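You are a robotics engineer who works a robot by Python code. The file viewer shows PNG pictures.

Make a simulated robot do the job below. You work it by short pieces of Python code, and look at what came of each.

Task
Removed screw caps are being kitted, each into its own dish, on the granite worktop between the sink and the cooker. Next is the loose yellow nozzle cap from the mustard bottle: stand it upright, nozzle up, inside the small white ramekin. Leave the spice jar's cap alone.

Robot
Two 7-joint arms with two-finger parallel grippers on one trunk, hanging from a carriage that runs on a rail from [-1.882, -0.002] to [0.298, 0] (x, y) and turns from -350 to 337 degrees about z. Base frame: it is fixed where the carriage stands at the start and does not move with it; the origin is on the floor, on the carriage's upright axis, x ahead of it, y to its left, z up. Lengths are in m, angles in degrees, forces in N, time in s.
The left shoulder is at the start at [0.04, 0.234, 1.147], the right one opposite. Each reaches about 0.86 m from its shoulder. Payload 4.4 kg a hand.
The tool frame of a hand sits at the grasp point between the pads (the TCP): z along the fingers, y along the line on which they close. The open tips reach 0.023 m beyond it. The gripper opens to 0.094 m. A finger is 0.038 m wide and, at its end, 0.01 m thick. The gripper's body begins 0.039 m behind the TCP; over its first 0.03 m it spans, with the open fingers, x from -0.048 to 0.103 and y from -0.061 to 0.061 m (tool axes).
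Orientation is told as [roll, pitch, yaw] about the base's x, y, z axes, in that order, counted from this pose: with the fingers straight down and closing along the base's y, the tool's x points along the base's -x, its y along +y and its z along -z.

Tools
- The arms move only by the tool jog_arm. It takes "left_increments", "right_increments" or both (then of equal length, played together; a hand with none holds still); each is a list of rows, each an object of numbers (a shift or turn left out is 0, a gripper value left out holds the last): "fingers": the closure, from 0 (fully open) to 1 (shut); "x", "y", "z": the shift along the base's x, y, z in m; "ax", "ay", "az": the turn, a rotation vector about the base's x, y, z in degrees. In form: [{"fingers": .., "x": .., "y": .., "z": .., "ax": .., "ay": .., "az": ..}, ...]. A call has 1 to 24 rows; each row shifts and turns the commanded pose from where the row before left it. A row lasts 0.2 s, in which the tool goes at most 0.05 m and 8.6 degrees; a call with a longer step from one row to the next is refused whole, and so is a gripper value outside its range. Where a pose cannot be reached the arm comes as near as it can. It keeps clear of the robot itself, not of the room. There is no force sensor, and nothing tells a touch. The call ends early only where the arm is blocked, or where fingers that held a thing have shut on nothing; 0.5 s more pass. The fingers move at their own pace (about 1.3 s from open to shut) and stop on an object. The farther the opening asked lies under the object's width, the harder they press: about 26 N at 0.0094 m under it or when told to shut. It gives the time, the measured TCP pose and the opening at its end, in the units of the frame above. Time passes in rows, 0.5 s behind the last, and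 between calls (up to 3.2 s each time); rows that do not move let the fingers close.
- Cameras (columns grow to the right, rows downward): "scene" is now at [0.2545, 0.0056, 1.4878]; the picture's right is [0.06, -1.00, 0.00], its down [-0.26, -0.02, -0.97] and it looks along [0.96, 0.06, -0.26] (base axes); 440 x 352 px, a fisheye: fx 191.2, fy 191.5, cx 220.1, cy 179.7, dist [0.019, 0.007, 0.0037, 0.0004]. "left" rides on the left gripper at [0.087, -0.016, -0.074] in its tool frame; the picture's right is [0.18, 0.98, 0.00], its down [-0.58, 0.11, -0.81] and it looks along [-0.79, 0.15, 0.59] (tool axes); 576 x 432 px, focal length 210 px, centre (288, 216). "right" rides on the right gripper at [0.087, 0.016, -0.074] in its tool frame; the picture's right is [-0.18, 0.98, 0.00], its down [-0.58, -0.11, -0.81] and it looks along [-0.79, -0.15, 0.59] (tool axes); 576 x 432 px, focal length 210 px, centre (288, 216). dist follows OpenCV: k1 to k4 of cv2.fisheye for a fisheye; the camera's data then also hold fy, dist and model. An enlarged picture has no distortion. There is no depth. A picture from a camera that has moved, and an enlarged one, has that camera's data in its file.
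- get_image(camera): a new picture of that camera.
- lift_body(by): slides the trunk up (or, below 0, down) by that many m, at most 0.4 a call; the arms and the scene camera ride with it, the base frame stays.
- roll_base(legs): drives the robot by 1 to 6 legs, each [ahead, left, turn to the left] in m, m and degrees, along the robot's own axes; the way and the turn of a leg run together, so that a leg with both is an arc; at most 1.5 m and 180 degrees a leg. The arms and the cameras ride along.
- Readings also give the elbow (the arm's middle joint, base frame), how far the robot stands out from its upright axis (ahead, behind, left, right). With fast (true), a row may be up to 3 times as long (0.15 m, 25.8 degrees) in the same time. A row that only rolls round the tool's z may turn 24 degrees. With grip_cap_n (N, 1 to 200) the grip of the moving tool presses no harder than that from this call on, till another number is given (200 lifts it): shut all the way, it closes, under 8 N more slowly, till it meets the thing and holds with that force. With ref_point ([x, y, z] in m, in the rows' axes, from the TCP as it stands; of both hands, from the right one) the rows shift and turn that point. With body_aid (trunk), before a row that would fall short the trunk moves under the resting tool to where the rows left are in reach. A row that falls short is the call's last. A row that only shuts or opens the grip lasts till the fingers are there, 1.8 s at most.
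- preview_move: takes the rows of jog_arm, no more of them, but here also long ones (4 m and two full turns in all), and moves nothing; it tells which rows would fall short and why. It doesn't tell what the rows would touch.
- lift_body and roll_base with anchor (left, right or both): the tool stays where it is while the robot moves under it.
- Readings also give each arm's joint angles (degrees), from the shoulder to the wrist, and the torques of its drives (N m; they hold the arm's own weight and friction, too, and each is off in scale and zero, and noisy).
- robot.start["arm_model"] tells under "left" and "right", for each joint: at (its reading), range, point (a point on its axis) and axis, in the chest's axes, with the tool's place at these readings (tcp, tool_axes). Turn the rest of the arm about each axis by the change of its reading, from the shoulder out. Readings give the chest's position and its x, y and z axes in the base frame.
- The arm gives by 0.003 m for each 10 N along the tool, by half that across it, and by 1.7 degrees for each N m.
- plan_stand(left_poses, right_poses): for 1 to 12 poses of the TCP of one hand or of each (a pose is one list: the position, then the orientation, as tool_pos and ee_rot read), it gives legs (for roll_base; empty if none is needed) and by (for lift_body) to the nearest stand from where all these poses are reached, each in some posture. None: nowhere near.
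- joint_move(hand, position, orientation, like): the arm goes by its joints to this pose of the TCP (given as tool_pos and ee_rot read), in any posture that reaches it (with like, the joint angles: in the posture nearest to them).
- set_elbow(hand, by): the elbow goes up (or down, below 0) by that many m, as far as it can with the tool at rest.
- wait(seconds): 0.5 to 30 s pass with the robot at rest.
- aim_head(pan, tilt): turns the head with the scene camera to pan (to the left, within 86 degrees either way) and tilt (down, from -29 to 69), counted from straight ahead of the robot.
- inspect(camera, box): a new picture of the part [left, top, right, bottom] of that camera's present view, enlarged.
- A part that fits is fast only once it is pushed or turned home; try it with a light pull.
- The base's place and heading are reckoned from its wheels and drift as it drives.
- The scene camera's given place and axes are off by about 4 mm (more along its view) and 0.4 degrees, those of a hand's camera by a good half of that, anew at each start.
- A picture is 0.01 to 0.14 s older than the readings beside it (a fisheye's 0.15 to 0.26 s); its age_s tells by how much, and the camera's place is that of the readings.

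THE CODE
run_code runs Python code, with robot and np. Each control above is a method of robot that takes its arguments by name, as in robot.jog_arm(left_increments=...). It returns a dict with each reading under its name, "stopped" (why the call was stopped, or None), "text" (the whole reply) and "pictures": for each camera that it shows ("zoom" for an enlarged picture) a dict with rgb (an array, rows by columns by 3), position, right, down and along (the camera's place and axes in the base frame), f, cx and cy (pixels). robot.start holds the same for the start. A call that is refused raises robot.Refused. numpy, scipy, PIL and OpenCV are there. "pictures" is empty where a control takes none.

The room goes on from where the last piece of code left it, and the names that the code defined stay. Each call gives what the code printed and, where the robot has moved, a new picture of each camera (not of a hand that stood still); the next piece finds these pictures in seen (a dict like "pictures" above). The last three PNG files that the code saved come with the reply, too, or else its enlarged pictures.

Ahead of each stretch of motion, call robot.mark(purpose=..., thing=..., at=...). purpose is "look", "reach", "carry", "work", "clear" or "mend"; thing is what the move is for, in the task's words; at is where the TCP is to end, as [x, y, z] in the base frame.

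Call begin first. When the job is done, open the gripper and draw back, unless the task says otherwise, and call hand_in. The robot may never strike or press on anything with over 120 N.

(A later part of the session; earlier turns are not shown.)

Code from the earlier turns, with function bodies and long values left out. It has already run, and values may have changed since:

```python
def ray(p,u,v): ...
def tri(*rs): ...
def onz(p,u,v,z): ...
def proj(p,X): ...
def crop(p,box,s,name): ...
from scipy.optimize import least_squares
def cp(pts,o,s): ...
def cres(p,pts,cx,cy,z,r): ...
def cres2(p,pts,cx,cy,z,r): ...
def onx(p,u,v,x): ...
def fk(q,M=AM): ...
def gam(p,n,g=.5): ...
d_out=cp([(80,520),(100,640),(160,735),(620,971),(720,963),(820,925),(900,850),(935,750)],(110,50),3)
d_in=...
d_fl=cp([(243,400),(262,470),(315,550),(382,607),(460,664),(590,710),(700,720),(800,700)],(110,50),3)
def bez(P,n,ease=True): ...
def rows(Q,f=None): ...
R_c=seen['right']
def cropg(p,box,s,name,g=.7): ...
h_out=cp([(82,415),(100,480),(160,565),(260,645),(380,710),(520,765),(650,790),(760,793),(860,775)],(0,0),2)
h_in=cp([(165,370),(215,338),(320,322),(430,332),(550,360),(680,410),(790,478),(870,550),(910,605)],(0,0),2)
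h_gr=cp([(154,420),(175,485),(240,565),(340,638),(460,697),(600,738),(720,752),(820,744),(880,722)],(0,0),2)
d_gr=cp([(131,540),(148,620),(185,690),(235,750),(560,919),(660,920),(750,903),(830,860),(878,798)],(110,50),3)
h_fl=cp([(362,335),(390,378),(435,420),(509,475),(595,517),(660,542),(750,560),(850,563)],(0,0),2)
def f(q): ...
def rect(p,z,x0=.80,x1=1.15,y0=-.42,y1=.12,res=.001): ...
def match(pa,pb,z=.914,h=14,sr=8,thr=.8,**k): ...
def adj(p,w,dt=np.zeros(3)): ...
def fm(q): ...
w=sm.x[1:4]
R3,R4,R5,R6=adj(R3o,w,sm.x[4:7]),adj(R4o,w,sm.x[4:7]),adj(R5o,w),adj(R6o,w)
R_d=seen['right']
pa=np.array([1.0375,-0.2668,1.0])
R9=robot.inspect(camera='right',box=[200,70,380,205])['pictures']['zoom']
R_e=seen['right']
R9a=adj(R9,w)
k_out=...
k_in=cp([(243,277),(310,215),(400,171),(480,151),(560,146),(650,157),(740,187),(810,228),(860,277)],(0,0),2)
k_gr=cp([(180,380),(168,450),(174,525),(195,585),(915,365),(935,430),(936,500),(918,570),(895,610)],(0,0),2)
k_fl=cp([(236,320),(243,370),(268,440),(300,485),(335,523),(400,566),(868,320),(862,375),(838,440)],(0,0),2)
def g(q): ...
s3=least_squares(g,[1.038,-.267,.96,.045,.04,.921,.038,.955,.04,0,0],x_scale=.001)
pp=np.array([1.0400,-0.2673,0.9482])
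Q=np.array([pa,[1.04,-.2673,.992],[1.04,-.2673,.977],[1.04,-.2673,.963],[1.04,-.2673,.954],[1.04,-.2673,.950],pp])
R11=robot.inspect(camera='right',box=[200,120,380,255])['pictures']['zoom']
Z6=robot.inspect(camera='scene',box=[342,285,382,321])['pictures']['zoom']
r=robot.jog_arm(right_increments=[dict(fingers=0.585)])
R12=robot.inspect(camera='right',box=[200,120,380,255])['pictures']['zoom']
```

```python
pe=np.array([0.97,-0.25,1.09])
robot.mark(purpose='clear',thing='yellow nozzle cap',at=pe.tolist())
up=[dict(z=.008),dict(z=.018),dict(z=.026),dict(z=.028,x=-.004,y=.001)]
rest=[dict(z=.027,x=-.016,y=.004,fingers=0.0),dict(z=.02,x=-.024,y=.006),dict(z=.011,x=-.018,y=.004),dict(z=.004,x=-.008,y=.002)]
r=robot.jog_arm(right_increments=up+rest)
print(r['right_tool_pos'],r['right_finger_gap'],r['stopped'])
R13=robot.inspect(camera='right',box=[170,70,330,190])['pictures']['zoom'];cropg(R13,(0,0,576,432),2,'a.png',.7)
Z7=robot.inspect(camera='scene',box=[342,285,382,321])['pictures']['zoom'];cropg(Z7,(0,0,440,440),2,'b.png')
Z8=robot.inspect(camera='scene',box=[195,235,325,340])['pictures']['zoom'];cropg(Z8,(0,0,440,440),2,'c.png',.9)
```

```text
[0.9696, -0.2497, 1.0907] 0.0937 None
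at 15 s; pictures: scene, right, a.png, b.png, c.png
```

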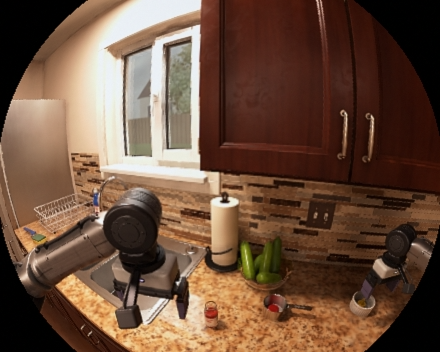

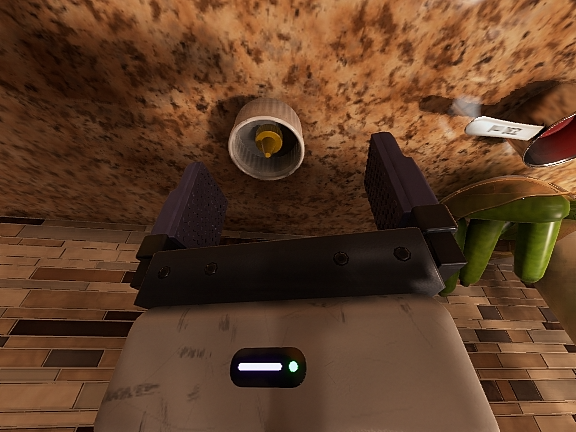

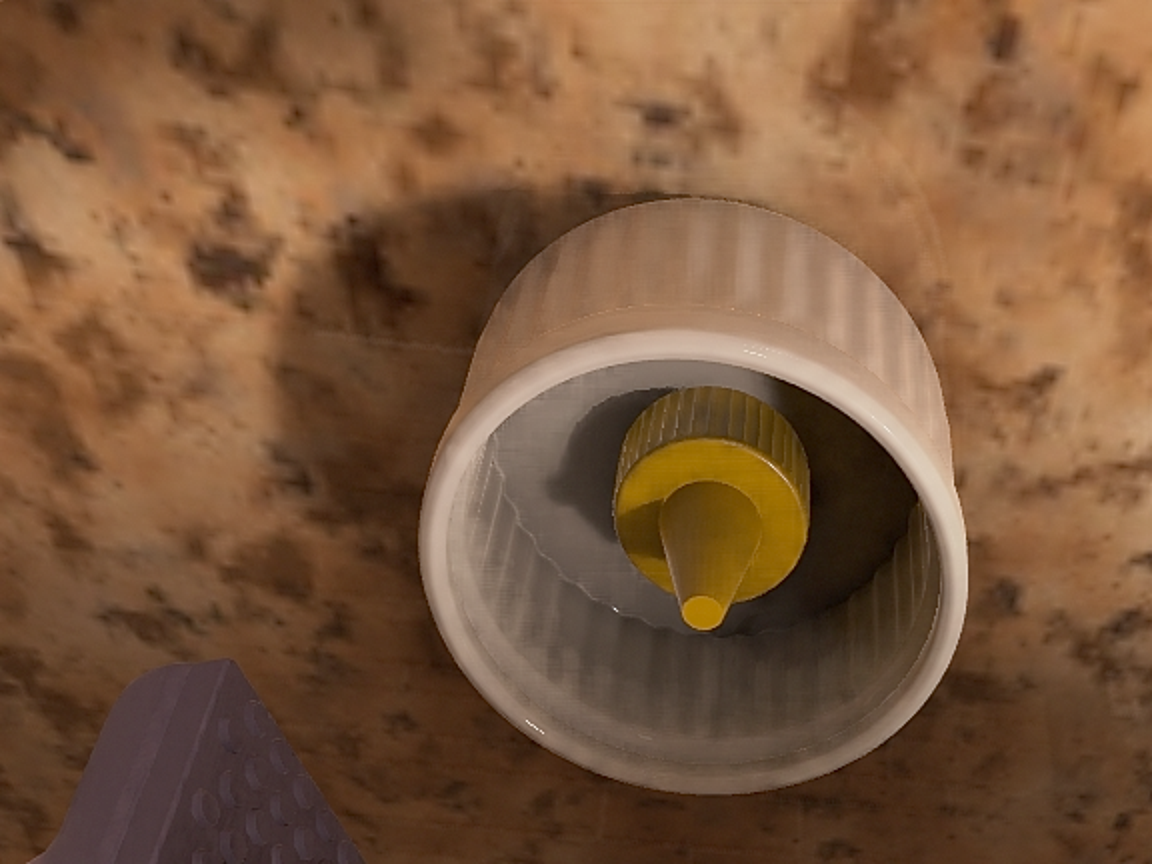

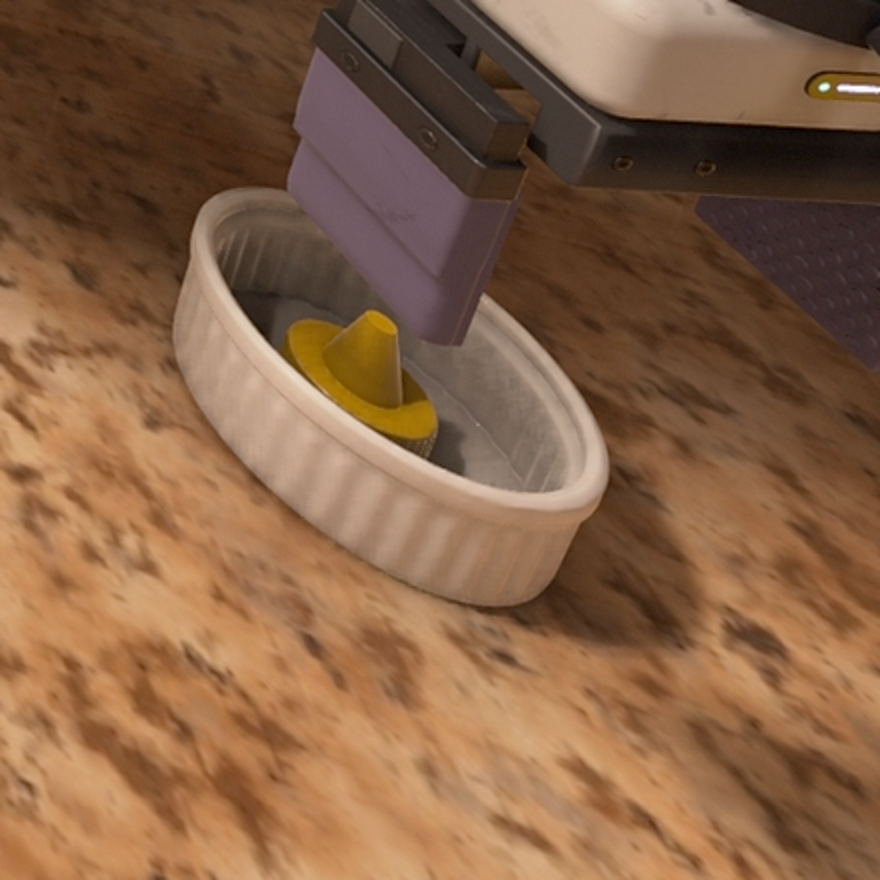

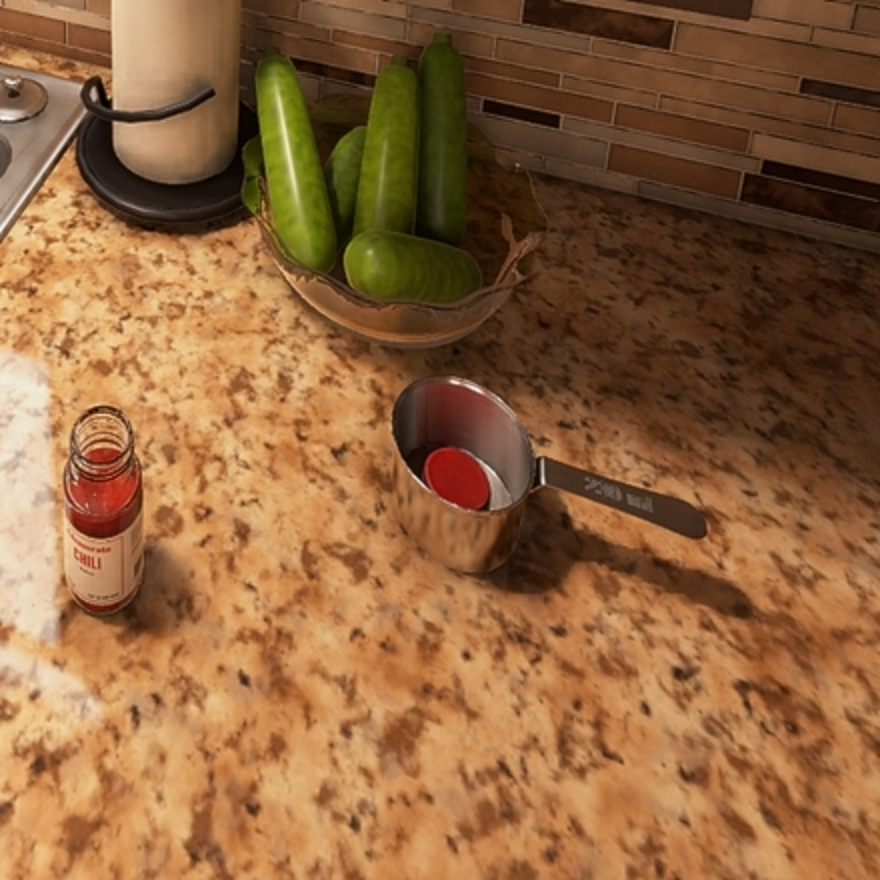

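```python
Z9=robot.inspect(camera='scene',box=[335,275,395,323])['pictures']['zoom'];cropg(Z9,(0,0,440,440),2,'a.png')
```

```text
at 15 s; pictures: a.png
```

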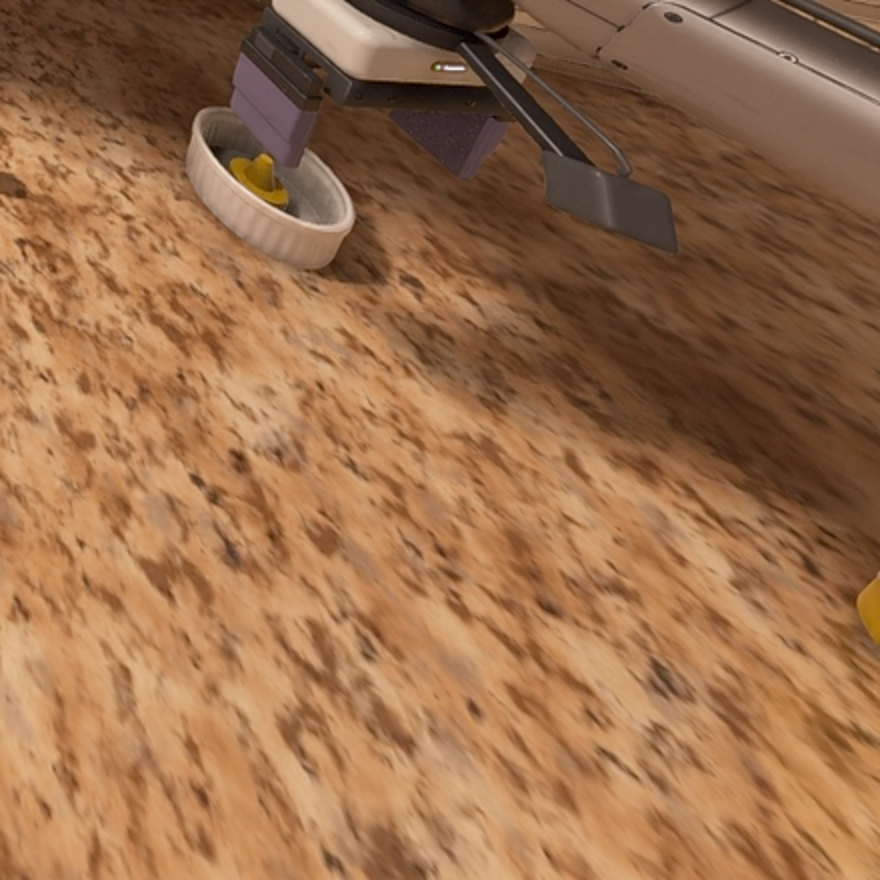

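Request:
hand_in()

```text
Handed in.
```

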